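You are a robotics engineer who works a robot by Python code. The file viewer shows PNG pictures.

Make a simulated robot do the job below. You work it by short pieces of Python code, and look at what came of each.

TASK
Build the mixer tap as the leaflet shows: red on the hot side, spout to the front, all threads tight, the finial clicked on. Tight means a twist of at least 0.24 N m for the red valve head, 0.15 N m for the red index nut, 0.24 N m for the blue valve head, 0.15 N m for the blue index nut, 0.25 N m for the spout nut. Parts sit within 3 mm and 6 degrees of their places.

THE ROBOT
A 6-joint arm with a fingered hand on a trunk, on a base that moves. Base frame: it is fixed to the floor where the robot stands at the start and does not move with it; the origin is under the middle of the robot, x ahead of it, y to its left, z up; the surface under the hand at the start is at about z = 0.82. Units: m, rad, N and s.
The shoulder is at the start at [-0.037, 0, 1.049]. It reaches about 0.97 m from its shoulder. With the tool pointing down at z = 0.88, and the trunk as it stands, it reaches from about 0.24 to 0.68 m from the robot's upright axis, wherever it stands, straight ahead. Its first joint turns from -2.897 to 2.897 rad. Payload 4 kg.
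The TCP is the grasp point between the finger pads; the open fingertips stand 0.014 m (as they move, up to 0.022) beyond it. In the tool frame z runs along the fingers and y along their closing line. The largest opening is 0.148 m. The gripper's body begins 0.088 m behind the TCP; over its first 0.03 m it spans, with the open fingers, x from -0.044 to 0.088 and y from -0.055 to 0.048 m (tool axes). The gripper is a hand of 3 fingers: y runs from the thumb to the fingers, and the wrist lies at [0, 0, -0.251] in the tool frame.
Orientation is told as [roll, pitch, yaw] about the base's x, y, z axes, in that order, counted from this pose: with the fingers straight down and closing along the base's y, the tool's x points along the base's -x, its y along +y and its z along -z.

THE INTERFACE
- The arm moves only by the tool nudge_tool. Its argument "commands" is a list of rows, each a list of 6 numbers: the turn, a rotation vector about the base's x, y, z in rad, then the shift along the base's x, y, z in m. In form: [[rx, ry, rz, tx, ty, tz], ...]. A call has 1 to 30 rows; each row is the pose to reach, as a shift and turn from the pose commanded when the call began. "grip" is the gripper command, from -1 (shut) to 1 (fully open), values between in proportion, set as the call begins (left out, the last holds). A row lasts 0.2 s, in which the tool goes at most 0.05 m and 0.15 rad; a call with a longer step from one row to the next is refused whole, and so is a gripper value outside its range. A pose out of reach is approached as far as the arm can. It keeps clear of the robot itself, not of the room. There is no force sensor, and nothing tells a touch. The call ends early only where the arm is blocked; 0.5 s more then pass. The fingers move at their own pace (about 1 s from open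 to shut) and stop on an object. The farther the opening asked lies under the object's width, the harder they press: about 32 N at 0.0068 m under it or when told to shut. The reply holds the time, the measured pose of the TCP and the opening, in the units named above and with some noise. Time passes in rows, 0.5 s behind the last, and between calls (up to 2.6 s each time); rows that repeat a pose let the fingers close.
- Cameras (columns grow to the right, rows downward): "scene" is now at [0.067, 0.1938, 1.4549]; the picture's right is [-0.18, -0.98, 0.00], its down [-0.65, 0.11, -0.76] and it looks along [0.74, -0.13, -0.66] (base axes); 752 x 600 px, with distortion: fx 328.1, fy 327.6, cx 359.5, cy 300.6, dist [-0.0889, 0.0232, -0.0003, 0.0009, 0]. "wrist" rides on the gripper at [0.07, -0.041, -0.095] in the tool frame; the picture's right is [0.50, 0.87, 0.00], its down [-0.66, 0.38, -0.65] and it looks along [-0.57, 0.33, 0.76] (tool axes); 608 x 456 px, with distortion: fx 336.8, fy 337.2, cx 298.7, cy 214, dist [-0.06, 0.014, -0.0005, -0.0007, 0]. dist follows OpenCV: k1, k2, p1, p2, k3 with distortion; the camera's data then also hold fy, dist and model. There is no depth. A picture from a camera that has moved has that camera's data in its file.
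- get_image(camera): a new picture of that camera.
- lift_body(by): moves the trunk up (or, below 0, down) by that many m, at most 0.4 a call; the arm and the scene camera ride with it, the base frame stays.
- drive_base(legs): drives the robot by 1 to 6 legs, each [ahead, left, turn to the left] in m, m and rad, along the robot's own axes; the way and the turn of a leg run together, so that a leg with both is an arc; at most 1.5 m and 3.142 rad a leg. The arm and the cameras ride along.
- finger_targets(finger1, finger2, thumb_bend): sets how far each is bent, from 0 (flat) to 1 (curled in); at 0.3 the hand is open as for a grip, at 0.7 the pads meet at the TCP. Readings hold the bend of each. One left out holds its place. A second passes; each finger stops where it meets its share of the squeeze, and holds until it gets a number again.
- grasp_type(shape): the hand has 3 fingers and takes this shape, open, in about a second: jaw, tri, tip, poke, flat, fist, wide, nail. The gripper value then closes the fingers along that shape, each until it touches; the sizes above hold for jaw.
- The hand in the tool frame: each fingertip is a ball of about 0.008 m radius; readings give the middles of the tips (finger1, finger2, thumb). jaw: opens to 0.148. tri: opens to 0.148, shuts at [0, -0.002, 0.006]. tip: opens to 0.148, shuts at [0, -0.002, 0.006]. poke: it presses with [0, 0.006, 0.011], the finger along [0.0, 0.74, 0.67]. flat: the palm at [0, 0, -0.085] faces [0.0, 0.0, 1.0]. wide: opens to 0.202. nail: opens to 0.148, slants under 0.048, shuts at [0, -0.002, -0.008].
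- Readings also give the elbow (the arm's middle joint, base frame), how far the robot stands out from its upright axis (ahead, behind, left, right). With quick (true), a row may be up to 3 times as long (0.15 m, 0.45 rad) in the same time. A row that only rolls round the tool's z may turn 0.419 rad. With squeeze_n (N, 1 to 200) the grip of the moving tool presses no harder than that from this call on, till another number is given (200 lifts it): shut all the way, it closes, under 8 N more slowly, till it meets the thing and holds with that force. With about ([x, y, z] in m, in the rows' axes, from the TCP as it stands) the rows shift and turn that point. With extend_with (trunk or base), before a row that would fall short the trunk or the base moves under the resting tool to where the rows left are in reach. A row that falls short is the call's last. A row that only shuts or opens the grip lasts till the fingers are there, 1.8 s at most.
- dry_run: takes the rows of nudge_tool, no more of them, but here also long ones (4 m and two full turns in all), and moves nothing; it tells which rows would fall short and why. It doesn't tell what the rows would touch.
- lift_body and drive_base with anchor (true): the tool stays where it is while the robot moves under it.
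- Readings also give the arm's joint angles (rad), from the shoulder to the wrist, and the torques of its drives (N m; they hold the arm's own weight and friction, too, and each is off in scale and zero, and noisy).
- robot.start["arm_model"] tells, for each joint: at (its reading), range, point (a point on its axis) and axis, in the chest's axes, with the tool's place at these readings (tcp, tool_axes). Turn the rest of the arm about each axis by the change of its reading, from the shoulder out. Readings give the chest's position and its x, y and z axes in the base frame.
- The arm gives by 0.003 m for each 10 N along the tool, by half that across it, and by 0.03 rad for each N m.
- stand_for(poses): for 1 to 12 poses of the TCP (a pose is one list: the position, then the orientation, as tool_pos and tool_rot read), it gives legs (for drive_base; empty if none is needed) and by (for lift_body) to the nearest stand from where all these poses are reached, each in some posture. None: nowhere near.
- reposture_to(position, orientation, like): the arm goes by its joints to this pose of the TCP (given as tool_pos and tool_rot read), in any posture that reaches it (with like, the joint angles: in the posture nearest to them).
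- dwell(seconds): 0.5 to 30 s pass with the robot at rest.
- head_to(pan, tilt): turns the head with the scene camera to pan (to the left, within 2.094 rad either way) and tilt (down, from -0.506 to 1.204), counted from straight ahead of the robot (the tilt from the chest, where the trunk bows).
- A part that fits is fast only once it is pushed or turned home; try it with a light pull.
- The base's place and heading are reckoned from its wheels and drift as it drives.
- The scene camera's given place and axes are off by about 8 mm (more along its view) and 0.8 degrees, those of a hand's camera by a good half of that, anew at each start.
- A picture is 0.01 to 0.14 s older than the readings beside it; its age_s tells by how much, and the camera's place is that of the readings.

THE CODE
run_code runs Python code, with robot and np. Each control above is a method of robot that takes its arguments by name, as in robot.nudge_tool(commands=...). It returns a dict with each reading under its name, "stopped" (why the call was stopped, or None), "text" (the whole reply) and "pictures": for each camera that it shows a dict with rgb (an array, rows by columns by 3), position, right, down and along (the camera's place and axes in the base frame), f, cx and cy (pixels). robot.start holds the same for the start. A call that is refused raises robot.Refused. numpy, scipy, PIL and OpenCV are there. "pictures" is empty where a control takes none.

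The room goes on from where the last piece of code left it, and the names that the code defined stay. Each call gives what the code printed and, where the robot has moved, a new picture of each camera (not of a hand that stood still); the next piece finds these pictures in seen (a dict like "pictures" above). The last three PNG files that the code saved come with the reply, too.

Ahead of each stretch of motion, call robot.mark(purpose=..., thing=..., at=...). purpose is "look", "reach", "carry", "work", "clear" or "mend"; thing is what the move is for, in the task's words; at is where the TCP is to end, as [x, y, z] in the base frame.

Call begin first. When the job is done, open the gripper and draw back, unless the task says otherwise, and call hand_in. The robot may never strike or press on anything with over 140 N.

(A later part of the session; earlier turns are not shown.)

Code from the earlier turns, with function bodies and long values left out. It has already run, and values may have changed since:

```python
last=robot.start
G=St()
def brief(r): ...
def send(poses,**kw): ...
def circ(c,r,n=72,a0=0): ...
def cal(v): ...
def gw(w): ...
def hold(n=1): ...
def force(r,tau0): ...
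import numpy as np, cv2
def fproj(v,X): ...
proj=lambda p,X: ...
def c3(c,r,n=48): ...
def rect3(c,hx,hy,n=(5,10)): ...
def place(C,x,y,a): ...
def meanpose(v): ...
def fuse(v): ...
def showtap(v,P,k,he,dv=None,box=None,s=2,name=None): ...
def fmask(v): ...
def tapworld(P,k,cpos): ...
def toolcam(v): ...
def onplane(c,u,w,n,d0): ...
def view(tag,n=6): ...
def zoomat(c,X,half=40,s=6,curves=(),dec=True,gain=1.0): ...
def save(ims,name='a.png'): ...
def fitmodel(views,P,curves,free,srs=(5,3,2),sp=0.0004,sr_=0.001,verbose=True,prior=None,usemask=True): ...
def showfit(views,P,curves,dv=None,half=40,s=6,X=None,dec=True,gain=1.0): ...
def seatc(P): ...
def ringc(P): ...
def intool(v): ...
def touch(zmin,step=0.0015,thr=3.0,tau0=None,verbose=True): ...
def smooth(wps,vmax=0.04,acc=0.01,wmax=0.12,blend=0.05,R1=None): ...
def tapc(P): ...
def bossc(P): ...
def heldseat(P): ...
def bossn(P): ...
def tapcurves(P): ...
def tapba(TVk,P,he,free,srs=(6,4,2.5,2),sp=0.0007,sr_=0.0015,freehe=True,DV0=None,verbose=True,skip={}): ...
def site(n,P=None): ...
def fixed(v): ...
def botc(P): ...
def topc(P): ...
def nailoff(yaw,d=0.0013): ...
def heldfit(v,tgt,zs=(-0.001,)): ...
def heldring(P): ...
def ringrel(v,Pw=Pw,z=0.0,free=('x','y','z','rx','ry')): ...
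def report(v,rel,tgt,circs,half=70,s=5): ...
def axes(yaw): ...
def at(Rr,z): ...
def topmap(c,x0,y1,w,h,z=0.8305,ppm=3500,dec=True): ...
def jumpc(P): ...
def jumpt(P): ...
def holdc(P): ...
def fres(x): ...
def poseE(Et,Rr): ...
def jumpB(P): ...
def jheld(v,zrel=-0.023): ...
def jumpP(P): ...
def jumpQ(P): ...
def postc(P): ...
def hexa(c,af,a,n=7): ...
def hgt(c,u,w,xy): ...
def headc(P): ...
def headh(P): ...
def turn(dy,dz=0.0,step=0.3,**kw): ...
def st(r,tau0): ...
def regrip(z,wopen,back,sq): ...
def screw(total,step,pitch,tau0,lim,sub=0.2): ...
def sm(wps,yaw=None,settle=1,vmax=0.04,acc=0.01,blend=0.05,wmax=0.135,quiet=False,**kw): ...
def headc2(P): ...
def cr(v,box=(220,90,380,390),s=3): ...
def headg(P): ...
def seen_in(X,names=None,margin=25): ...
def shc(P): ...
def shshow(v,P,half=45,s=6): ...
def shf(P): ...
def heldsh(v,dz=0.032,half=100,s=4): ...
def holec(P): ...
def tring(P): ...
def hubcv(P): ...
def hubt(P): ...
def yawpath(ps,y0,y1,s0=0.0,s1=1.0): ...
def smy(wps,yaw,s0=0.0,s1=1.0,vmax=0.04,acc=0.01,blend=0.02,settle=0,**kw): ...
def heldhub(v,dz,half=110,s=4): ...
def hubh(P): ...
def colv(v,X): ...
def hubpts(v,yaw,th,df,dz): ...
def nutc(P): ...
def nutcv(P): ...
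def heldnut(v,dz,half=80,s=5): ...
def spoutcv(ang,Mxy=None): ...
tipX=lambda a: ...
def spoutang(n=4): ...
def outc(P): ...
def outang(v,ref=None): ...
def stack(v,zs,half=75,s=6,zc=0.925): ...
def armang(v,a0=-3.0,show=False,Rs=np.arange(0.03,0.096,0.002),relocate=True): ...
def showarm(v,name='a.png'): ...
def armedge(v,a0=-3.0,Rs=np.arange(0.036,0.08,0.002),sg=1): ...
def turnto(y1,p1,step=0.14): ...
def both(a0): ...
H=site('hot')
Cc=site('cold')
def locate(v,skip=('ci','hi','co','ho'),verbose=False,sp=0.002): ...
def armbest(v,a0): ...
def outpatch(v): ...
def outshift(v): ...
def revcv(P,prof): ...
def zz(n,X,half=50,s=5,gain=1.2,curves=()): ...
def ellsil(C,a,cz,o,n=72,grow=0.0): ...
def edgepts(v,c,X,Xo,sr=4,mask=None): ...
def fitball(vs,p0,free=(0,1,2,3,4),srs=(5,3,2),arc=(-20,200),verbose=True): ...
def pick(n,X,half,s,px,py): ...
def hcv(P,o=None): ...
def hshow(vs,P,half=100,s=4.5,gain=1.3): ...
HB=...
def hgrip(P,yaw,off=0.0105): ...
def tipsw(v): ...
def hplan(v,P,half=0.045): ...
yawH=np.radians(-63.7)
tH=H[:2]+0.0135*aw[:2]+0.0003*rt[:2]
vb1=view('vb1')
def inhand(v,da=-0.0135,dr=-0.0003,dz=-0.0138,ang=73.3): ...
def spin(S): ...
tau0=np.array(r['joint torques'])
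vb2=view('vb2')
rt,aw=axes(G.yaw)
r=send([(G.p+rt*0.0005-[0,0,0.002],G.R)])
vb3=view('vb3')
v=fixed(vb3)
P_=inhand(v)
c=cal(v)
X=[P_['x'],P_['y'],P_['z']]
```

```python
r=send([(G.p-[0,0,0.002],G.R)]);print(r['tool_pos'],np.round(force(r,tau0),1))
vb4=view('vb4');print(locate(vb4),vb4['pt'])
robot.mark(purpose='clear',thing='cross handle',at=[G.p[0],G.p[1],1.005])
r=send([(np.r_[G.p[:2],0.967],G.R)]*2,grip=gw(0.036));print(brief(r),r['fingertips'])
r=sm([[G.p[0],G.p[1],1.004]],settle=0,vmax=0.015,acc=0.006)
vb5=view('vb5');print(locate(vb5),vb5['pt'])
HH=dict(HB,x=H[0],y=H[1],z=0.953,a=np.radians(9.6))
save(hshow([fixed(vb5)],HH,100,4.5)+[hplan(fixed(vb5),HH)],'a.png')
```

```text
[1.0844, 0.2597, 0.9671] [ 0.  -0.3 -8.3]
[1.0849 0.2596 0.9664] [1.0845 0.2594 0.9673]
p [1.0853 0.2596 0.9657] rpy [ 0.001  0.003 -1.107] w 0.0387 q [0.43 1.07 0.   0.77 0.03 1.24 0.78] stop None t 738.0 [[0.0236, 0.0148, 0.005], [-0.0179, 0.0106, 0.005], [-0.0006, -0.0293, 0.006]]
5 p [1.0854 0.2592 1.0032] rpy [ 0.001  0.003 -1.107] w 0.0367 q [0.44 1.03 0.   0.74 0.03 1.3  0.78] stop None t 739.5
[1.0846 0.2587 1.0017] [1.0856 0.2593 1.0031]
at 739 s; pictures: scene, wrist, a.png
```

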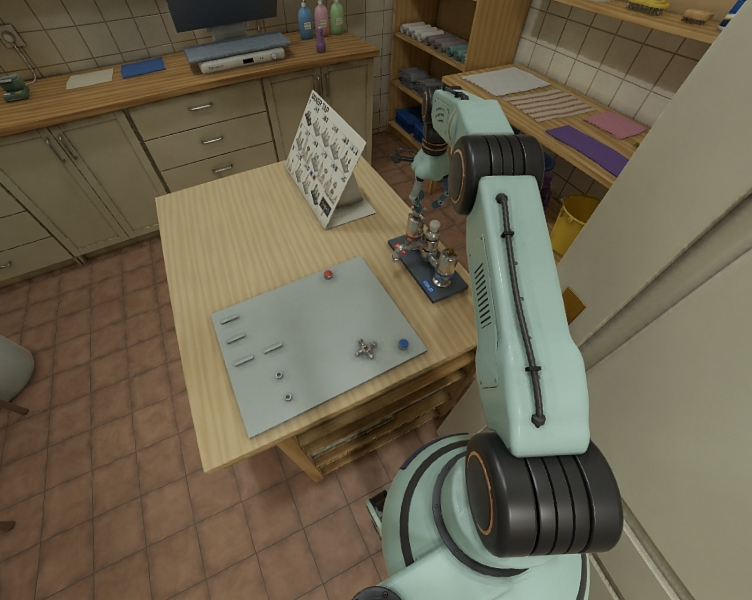

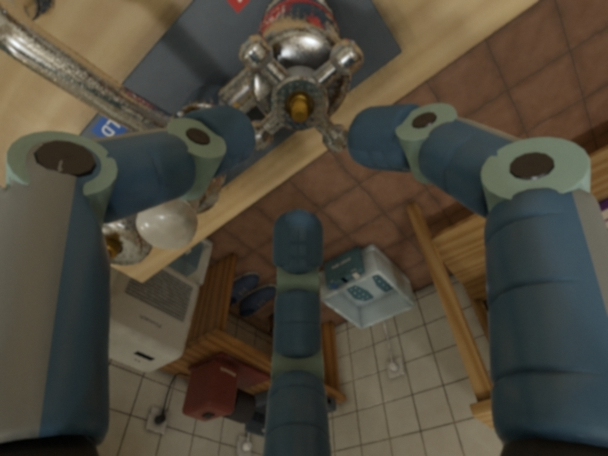

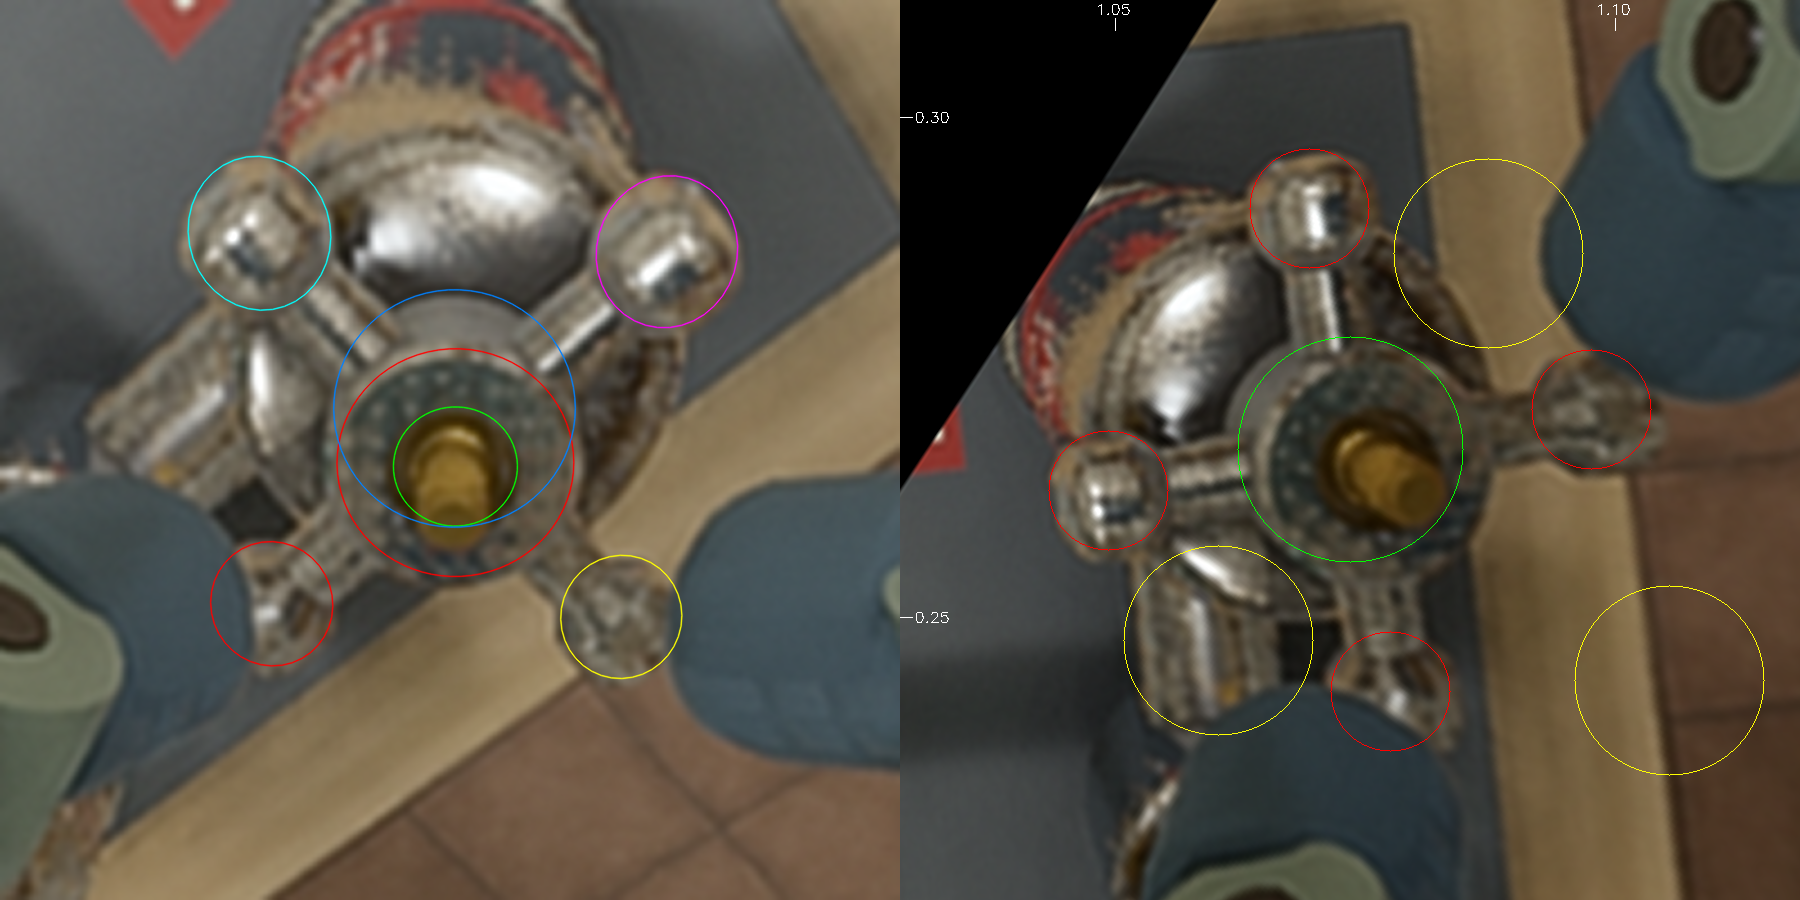

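```python
yawB=HB['a']-np.radians(75);g=hgrip(HB,yawB,-0.0115);print(g,yawB)
robot.mark(purpose='reach',thing='cross handle',at=[g[0],g[1],0.8443])
r=smy([[1.04,0.255,1.008],[0.93,0.17,1.0],[0.835,-0.02,0.895],[g[0]-0.001,g[1]+0.0005,0.862]],yawB,0.2,0.8,blend=0.04,settle=1)
vc1=view('vc1');print(vc1['pt'],g)
save(hshow([vc1],HB,100,4.5)+[hplan(vc1,HB)],'a.png')
```

```text
[ 0.829  -0.0327] -1.0768681484805014
16 0.04 p [ 0.828  -0.0317  0.8622] rpy [ 0.004 -0.004 -1.082] w 0.0367 q [-0.    0.6   0.    2.26 -0.02  0.22  1.22] stop None t 743.1
[ 0.8282 -0.032   0.8616] [ 0.829  -0.0327]
at 743 s; pictures: scene, wrist, a.png
```

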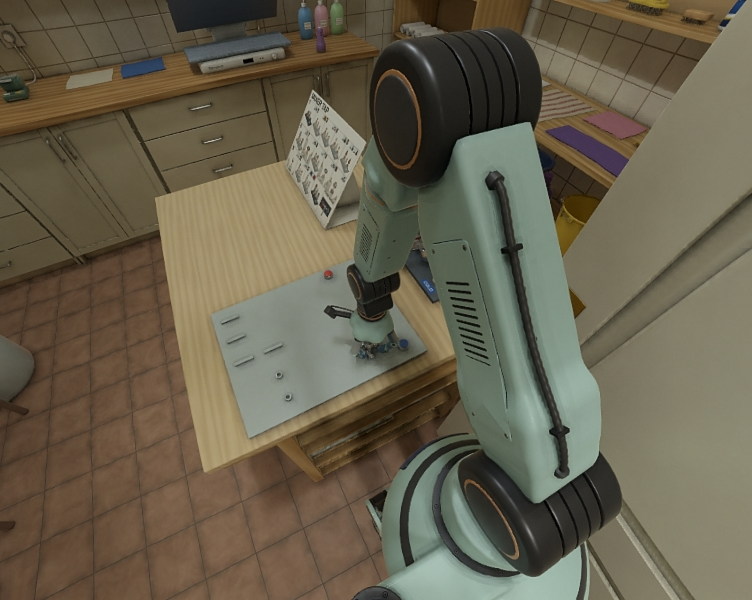

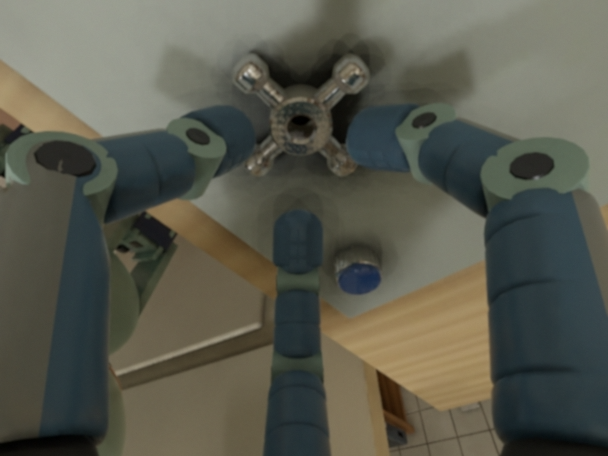

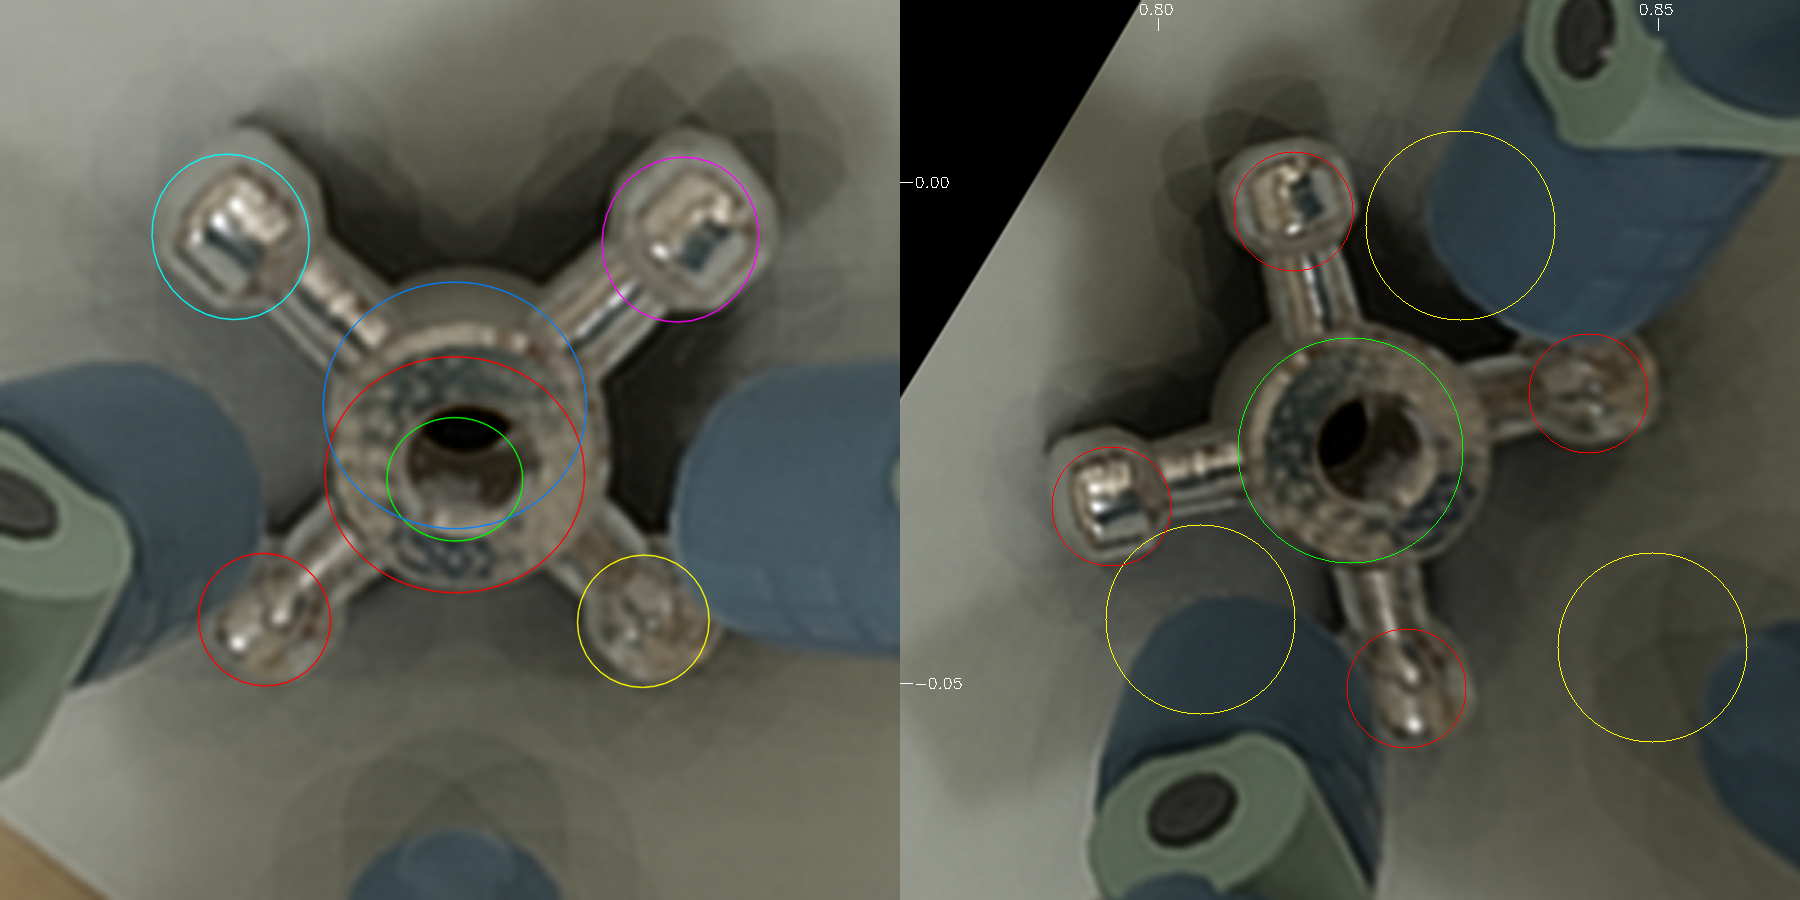

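```python
HB2=dict(HB,x=0.8191,y=-0.0257)
tau0=np.array(last['joint torques'])
p=G.p+[0.0013,0.0002,0]
r=sm([[p[0],p[1],0.8447]],settle=0,vmax=0.007,acc=0.004);print(np.round(force(r,tau0),1))
vc2=view('vc2');print(vc2['pt'],hgrip(HB2,G.yaw,-0.012))
r=send(hold(4),grip=-1,squeeze_n=6);print(brief(r),r['fingertips'],r['bend'],np.round(force(r,tau0),1))
vc3=view('vc3');print(vc3['pt'])
ok=0.016<r['width']<0.022
if ok:
    robot.mark(purpose='carry',thing='cross handle',at=[1.103,0.1,0.967])
    r=send(hold(1),grip=-1,squeeze_n=10)
    r=sm([[G.p[0],G.p[1],0.857]],settle=0,vmax=0.006,acc=0.003);print(r['fingertips'])
    vc4=view('vc4');P_=inhand(vc4)
    save(hshow([vc3],HB2,100,4.5)+hshow([vc4],P_,100,4.5),'a.png')
else: save(hshow([vc2,vc3],HB2,100,4.5),'a.png')
```

```text
5 p [ 0.8298 -0.0328  0.8449] rpy [ 0.004 -0.002 -1.082] w 0.0367 q [ 0.    0.64  0.    2.25 -0.02  0.18  1.22] stop None t 744.6
[-0.2 -0.4  2.4]
[ 0.8305 -0.0329  0.8453] [ 0.8293 -0.032 ]
p [ 0.8297 -0.0328  0.845 ] rpy [ 0.004 -0.003 -1.082] w 0.0157 q [ 0.    0.64  0.    2.25 -0.02  0.18  1.22] stop None t 746.3 [[0.019, 0.0121, 0.0054], [-0.0047, 0.0039, 0.0064], [0.0005, -0.019, 0.0059]] [0.62, 0.71, 0.65] [ 0.1  0.2 -0.2]
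[ 0.8304 -0.0329  0.8453]
at 746 s; pictures: scene, wrist, a.png
```

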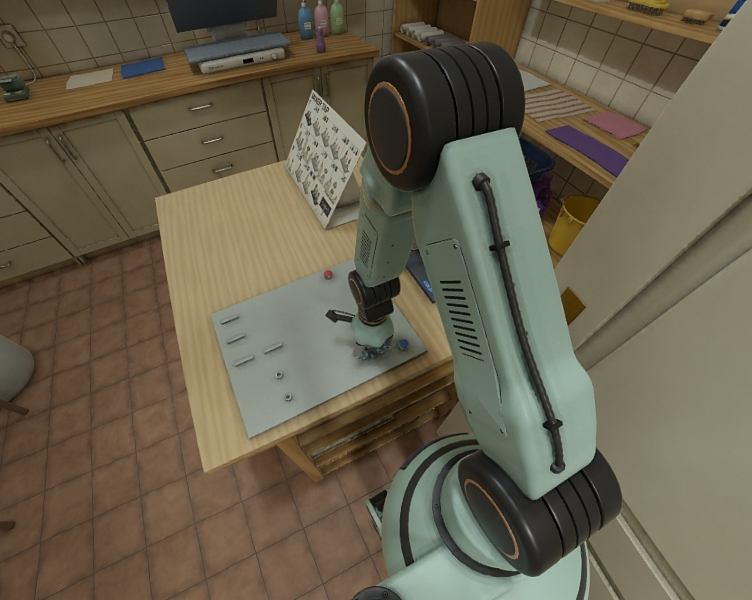

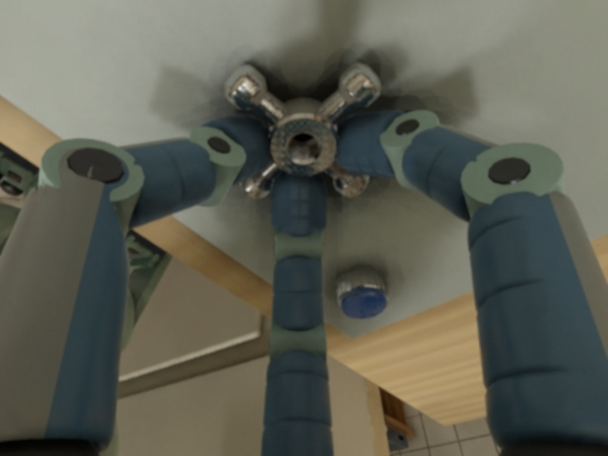

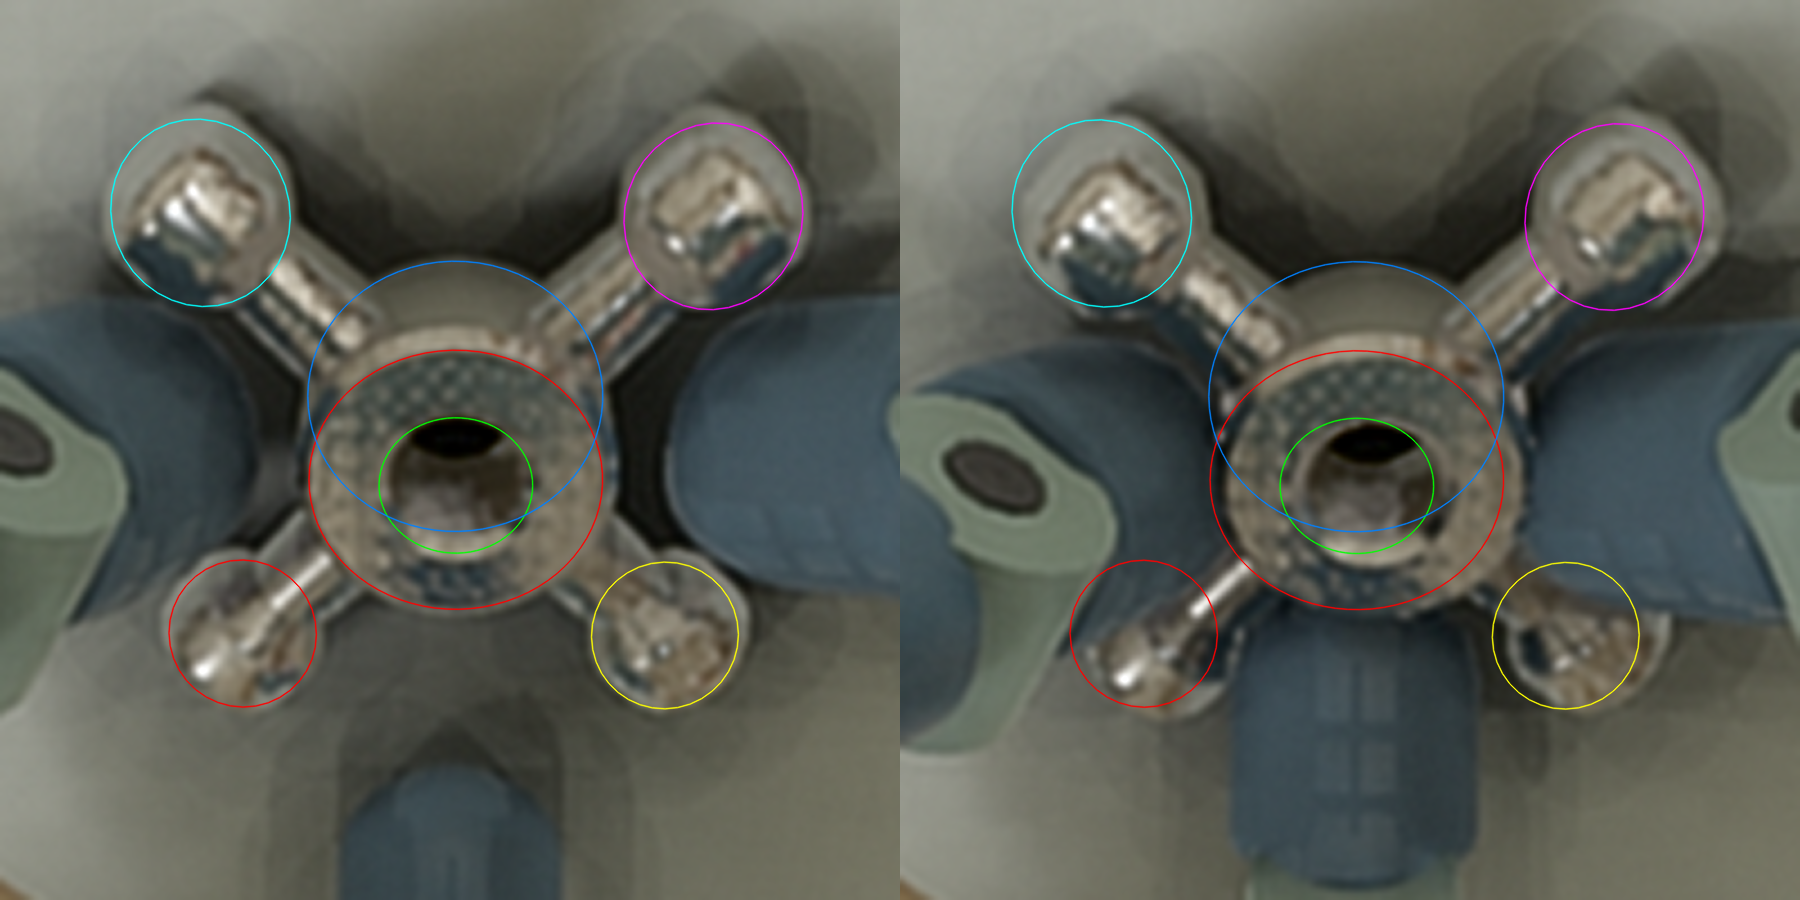

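```python
robot.mark(purpose='carry',thing='cross handle',at=[1.103,0.1,0.967])
r=send([(G.p-[0,0,0.0006],G.R)],grip=-1,squeeze_n=10)
vc3b=view('vc3b');print(vc3b['pt'])
r=sm([[G.p[0],G.p[1],0.857]],settle=0,vmax=0.006,acc=0.003);print(r['fingertips'])
vc4=view('vc4');P_=inhand(vc4,-0.0132,0.001,-0.0145,75)
save(hshow([vc3b],inhand(vc3b,-0.0132,0.001,0.8305-vc3b['pt'][2],75),100,4.5)+hshow([vc4],P_,100,4.5),'a.png')
```

```text
[ 0.8309 -0.0328  0.8443]
5 p [ 0.8298 -0.0316  0.8571] rpy [ 0.003 -0.002 -1.081] w 0.0174 q [ 0.    0.61  0.    2.26 -0.02  0.21  1.22] stop None t 748.3
[[0.0175, 0.0106, 0.0052], [-0.0037, 0.0016, 0.004], [-0.0003, -0.0171, 0.0049]]
at 748 s; pictures: scene, wrist, a.png
```

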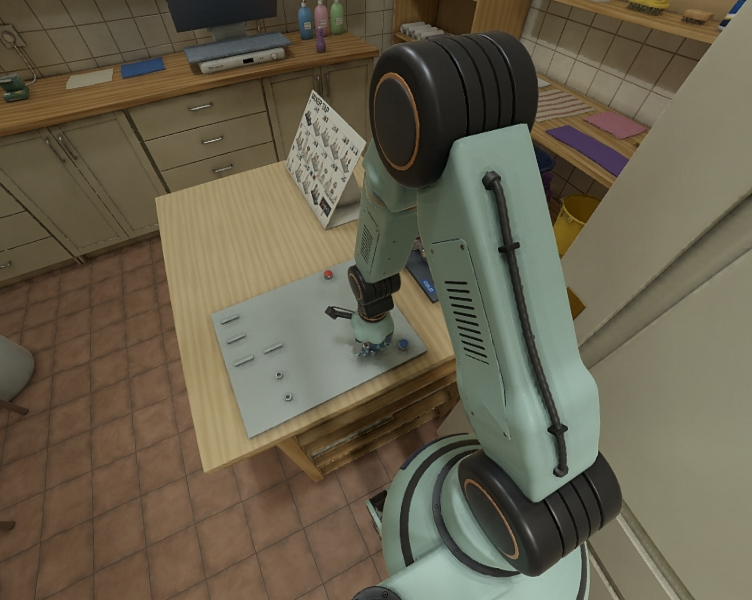

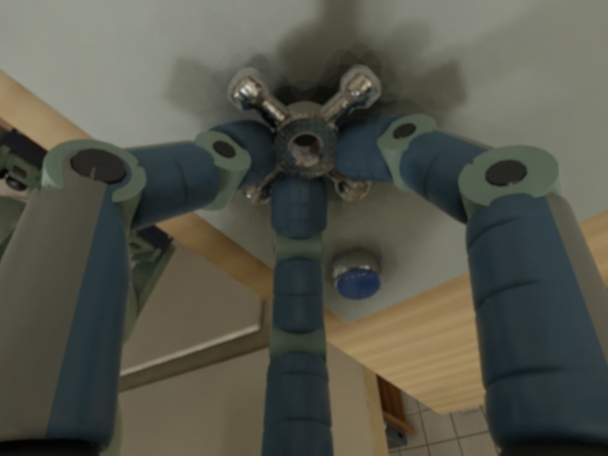

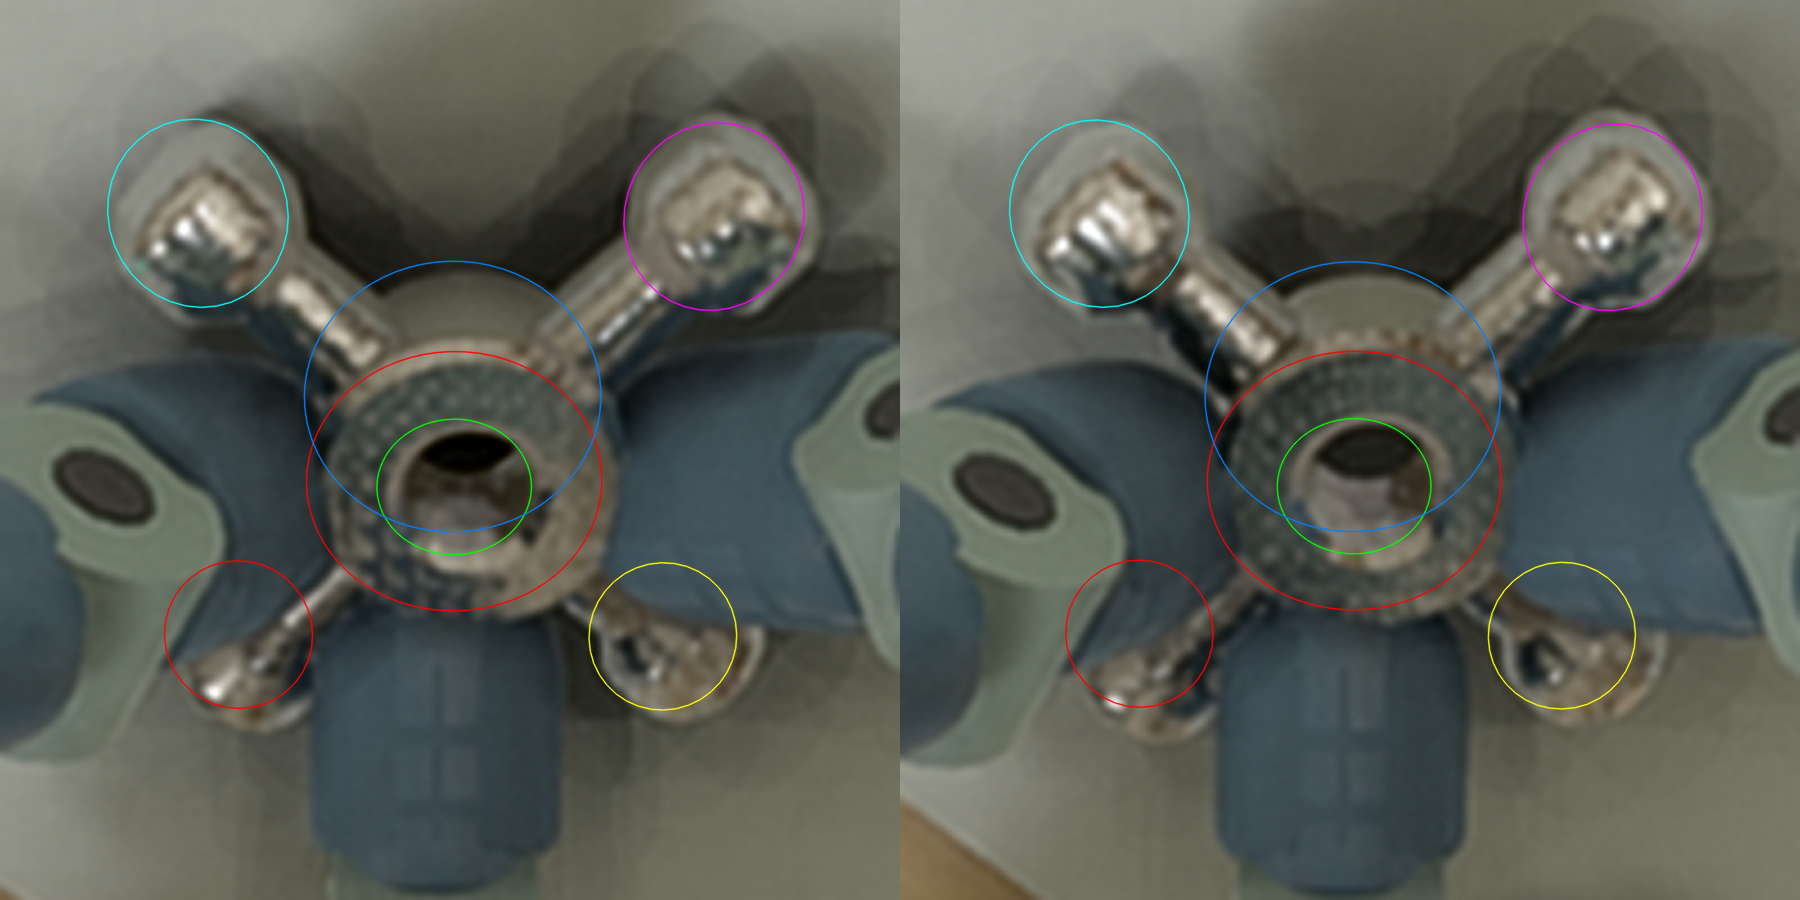

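```python
IH=(-0.0122,0.0022,-0.0143,76.3)
yawC=np.radians(-66.7);rt,aw=axes(yawC);tC=Cc[:2]-IH[0]*aw[:2]-IH[1]*rt[:2];print(tC)
r=smy([[0.832,-0.031,0.895],[0.98,0.04,1.0],[1.08,0.09,1.008],[tC[0]-0.0014,tC[1]+0.0003,1.0]],yawC,0.1,0.8,vmax=0.035,acc=0.007,blend=0.03,settle=1);print(r['fingertips'])
vd1=view('vd1');print(locate(vd1,verbose=True),vd1['pt'])
v=fixed(vd1);P_=inhand(v,*IH);print(P_['x'],P_['y'],Cc)
c=cal(v);X=[P_['x'],P_['y'],P_['z']]
def spin(S): return [circ([S[0],S[1],0.977],0.00275),circ([S[0],S[1],0.9645],0.004),circ([S[0],S[1],0.9445],0.00755)]
save([zoomat(c,X,80,5.5,hcv(P_,c['position'])+spin(Cc),gain=1.3)[0],zoomat(c,X,80,5.5,[],gain=1.3)[0]],'a.png')
```

```text
[1.1004 0.0988]
16 0.035 p [1.0988 0.0994 0.999 ] rpy [ 0.004  0.    -1.164] w 0.0172 q [0.55 0.6  0.   1.61 0.04 0.87 0.7 ] stop None t 751.9
[[0.0175, 0.0106, 0.0052], [-0.0035, 0.0036, 0.0055], [-0.0003, -0.0171, 0.0049]]
vd1 [-0.7 -0.6 -1.  -0.1  0.1  0.2] {'lc': (7, 0.07), 'pl': (16, 0.06)}

[1.0991 0.0987 0.9985] [1.0998 0.0992 0.9996]
1.0906475886824194 0.10771334457781867 [1.0919 0.1079 0.9048]
at 752 s; pictures: scene, wrist, a.png
```

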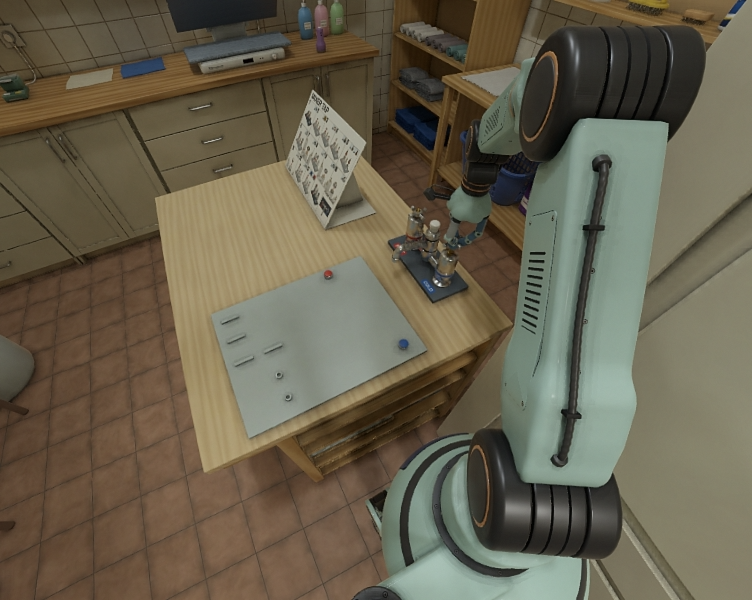

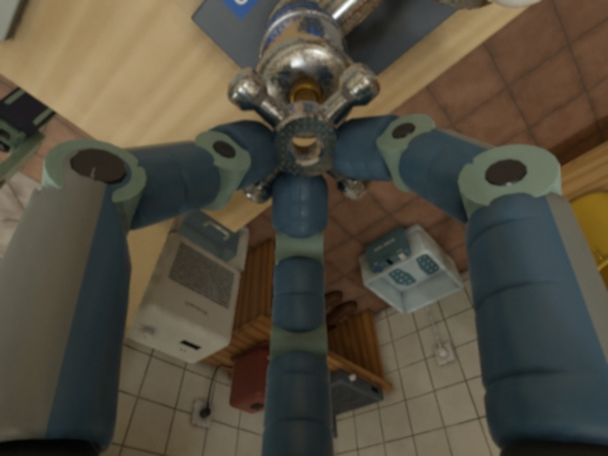

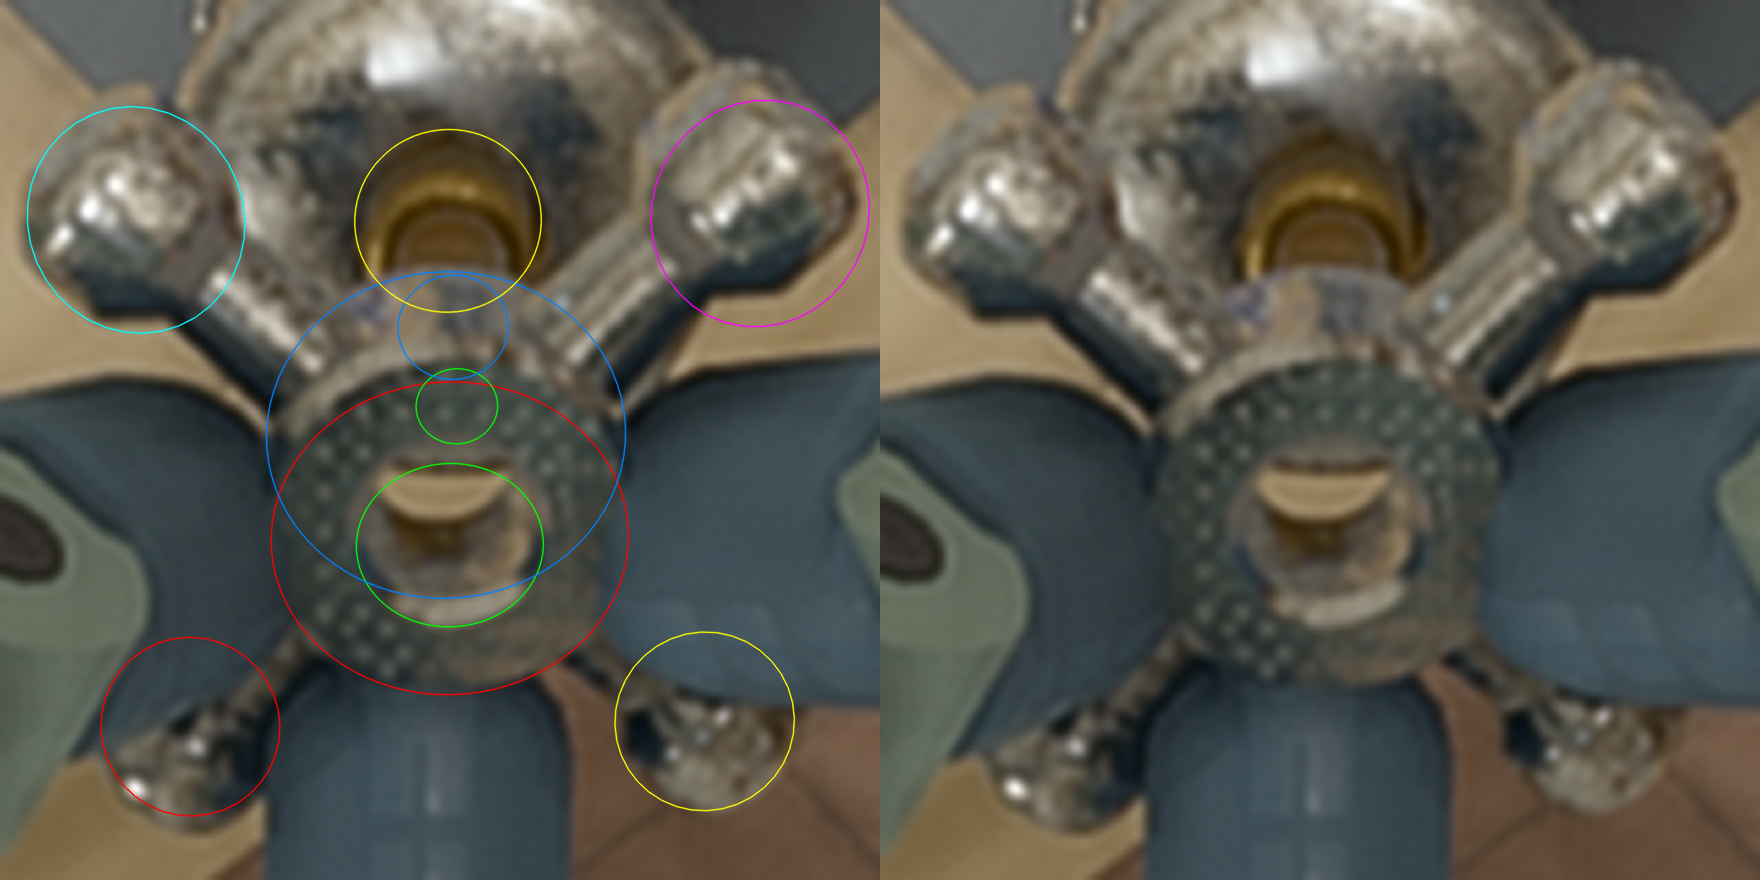

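```python
p=G.p+[0.0016,0.0001,0]
r=sm([[p[0],p[1],0.982]],settle=0,vmax=0.006,acc=0.004);tau0=np.array(r['joint torques']);print(r['fingertips'])
vd2=view('vd2');print(locate(vd2,verbose=True),vd2['pt'])
v=fixed(vd2);P_=inhand(v,*IH);print(P_['x'],P_['y'],Cc)
c=cal(v);X=[P_['x'],P_['y'],P_['z']]
im0=zoomat(c,X,80,5.5,hcv(P_,c['position'])[:3]+spin(Cc),gain=1.3)[0]
if np.hypot(P_['x']-Cc[0],P_['y']-Cc[1])<0.0009:
    hit,F=touch(0.962,step=0.0025,thr=5.0,tau0=tau0);print(last['fingertips'])
vd3=view('vd3');print(locate(vd3,verbose=True),vd3['pt'])
v=fixed(vd3);P_=inhand(v,*IH);print(P_['x'],P_['y'],P_['z'],Cc)
c=cal(v);X=[P_['x'],P_['y'],P_['z']]
save([im0,zoomat(c,X,80,5.5,hcv(P_,c['position'])[:3]+spin(Cc),gain=1.3)[0]],'a.png')
```

```text
5 p [1.1013 0.0996 0.9807] rpy [ 0.004  0.    -1.164] w 0.0172 q [0.55 0.63 0.   1.61 0.04 0.84 0.7 ] stop None t 753.3
[[0.0175, 0.0106, 0.0052], [-0.0035, 0.0036, 0.0055], [-0.0003, -0.0171, 0.0049]]
vd2 [-0.6 -0.3 -0.6 -0.   0.1 -0. ] {'lc': (7, 0.02), 'pl': (15, 0.04)}

[1.1013 0.0989 0.9804] [1.1018 0.0992 0.981 ]
1.092809121120718 0.10792071040113417 [1.0919 0.1079 0.9048]
 z 0.9795 [1.101, 0.0994, 0.9789] [-0.  -0.  -0.7] 0.0173
 z 0.977 [1.0999, 0.0987, 0.9761] [ 0.  -0.7 -1.4] 0.0173
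 z 0.9745 [1.1008, 0.0995, 0.9735] [ 0.1 -0.6 -0.5] 0.0173
 z 0.972 [1.1013, 0.0988, 0.9718] [ 0.7 -0.7 -0.7] 0.0173
 z 0.9695 [1.1014, 0.0982, 0.9691] [ 0.6 -0.5 -0.3] 0.0173
 z 0.967 [1.1004, 0.0989, 0.9681] [-0.2  0.2 -3.2] 0.0173
 z 0.9645 [1.101, 0.0992, 0.9665] [-0.8  0.4 -8.3] 0.0179
[[0.0167, 0.0115, 0.0043], [-0.0043, 0.0033, 0.0038], [0.0005, -0.0156, 0.0046]]
vd3 [-0.8 -0.2 -0.8 -0.   0.1  0. ] {'lc': (9, 0.04), 'pl': (14, 0.03)}

[1.101  0.0985 0.9667] [1.1018 0.0987 0.9674]
1.0925638899202674 0.10754916700777203 0.9523730635073668 [1.0919 0.1079 0.9048]
at 757 s; pictures: scene, wrist, a.png
```

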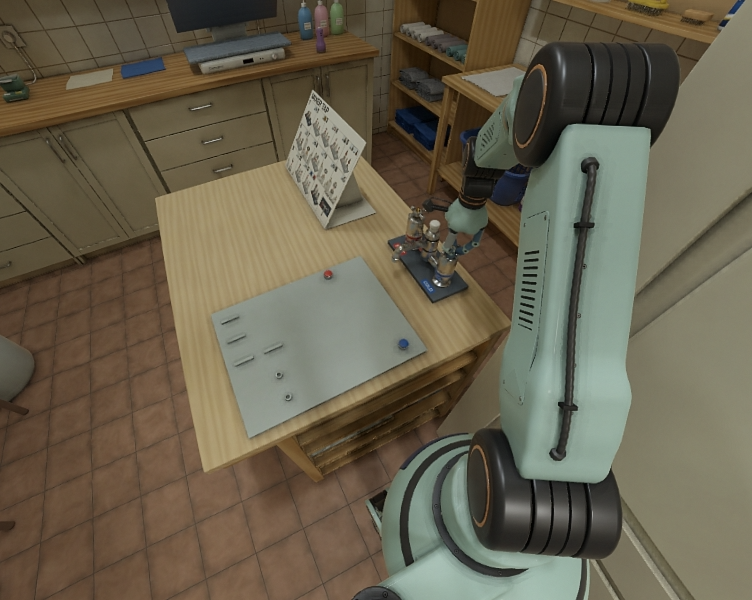

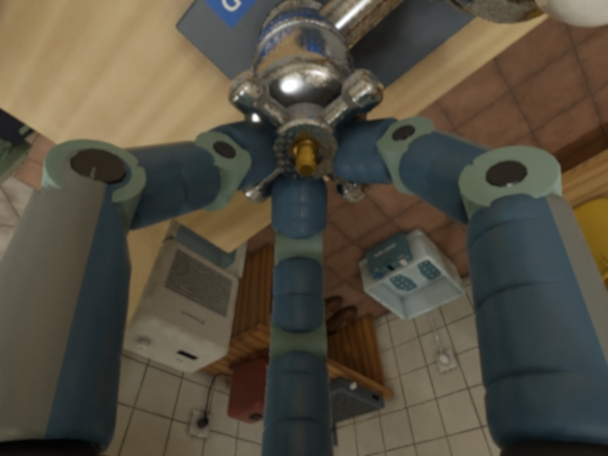

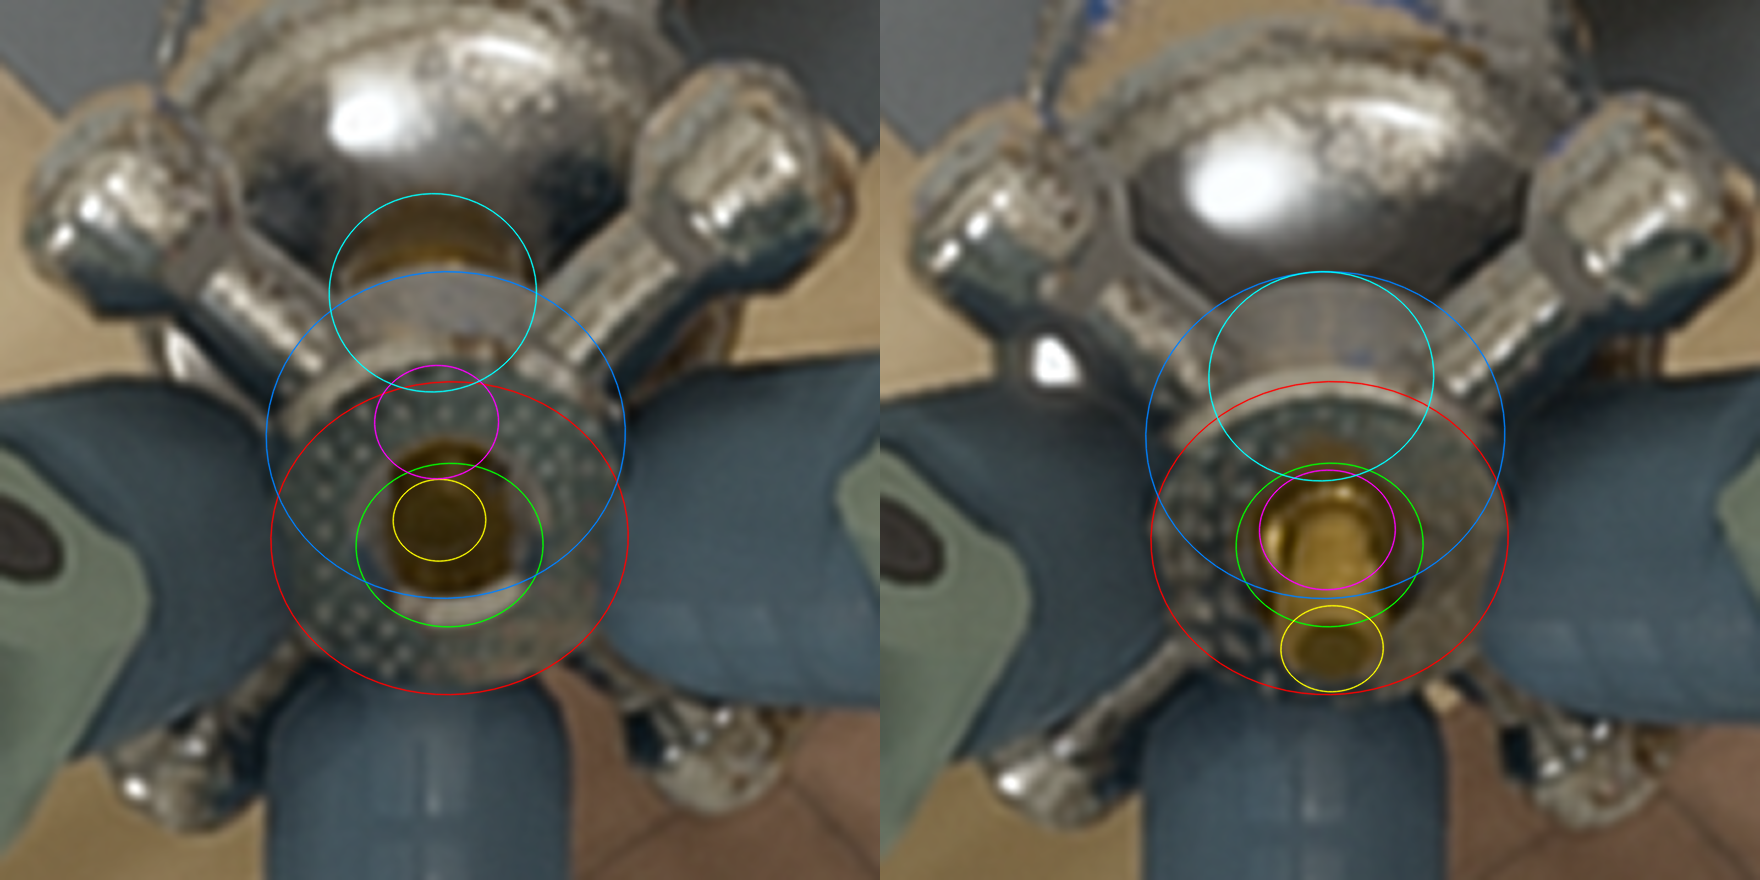

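```python
robot.mark(purpose='clear',thing='cross handle',at=[G.p[0],G.p[1],1.005])
r=send([(np.r_[G.p[:2],0.967],G.R)]*2,grip=gw(0.036));print(brief(r),r['fingertips'])
r=sm([[G.p[0],G.p[1],1.004]],settle=0,vmax=0.015,acc=0.006)
vd4=view('vd4');print(locate(vd4),vd4['pt'])
HC=dict(HB,x=Cc[0],y=Cc[1],z=0.953,a=np.radians(9.6))
save(hshow([fixed(vd4)],HC,100,4.5)+[hplan(fixed(vd4),HC)],'a.png')
save([zz(n,(0.793,0.237,0.837),60,4,1.2) for n in ['va7','c1b','c1d','s2a']],'b.png')
save([zz(n,(0.91,-0.045,0.837),40,6,1.2) for n in ['vc1','vc2','va7','h1l']],'c.png')
```

```text
p [1.101  0.0992 0.9662] rpy [ 0.004  0.    -1.164] w 0.0409 q [0.55 0.65 0.   1.62 0.04 0.81 0.7 ] stop None t 758.0 [[0.0259, 0.0166, 0.0052], [-0.0186, 0.012, 0.0052], [0.0, -0.0267, 0.0049]]
5 p [1.1013 0.0985 1.0046] rpy [ 0.004  0.    -1.164] w 0.0356 q [0.55 0.6  0.   1.6  0.04 0.89 0.7 ] stop None t 759.3
[1.1008 0.0985 1.0037] [1.1012 0.0985 1.0048]
at 759 s; pictures: scene, wrist, a.png, b.png, c.png
```

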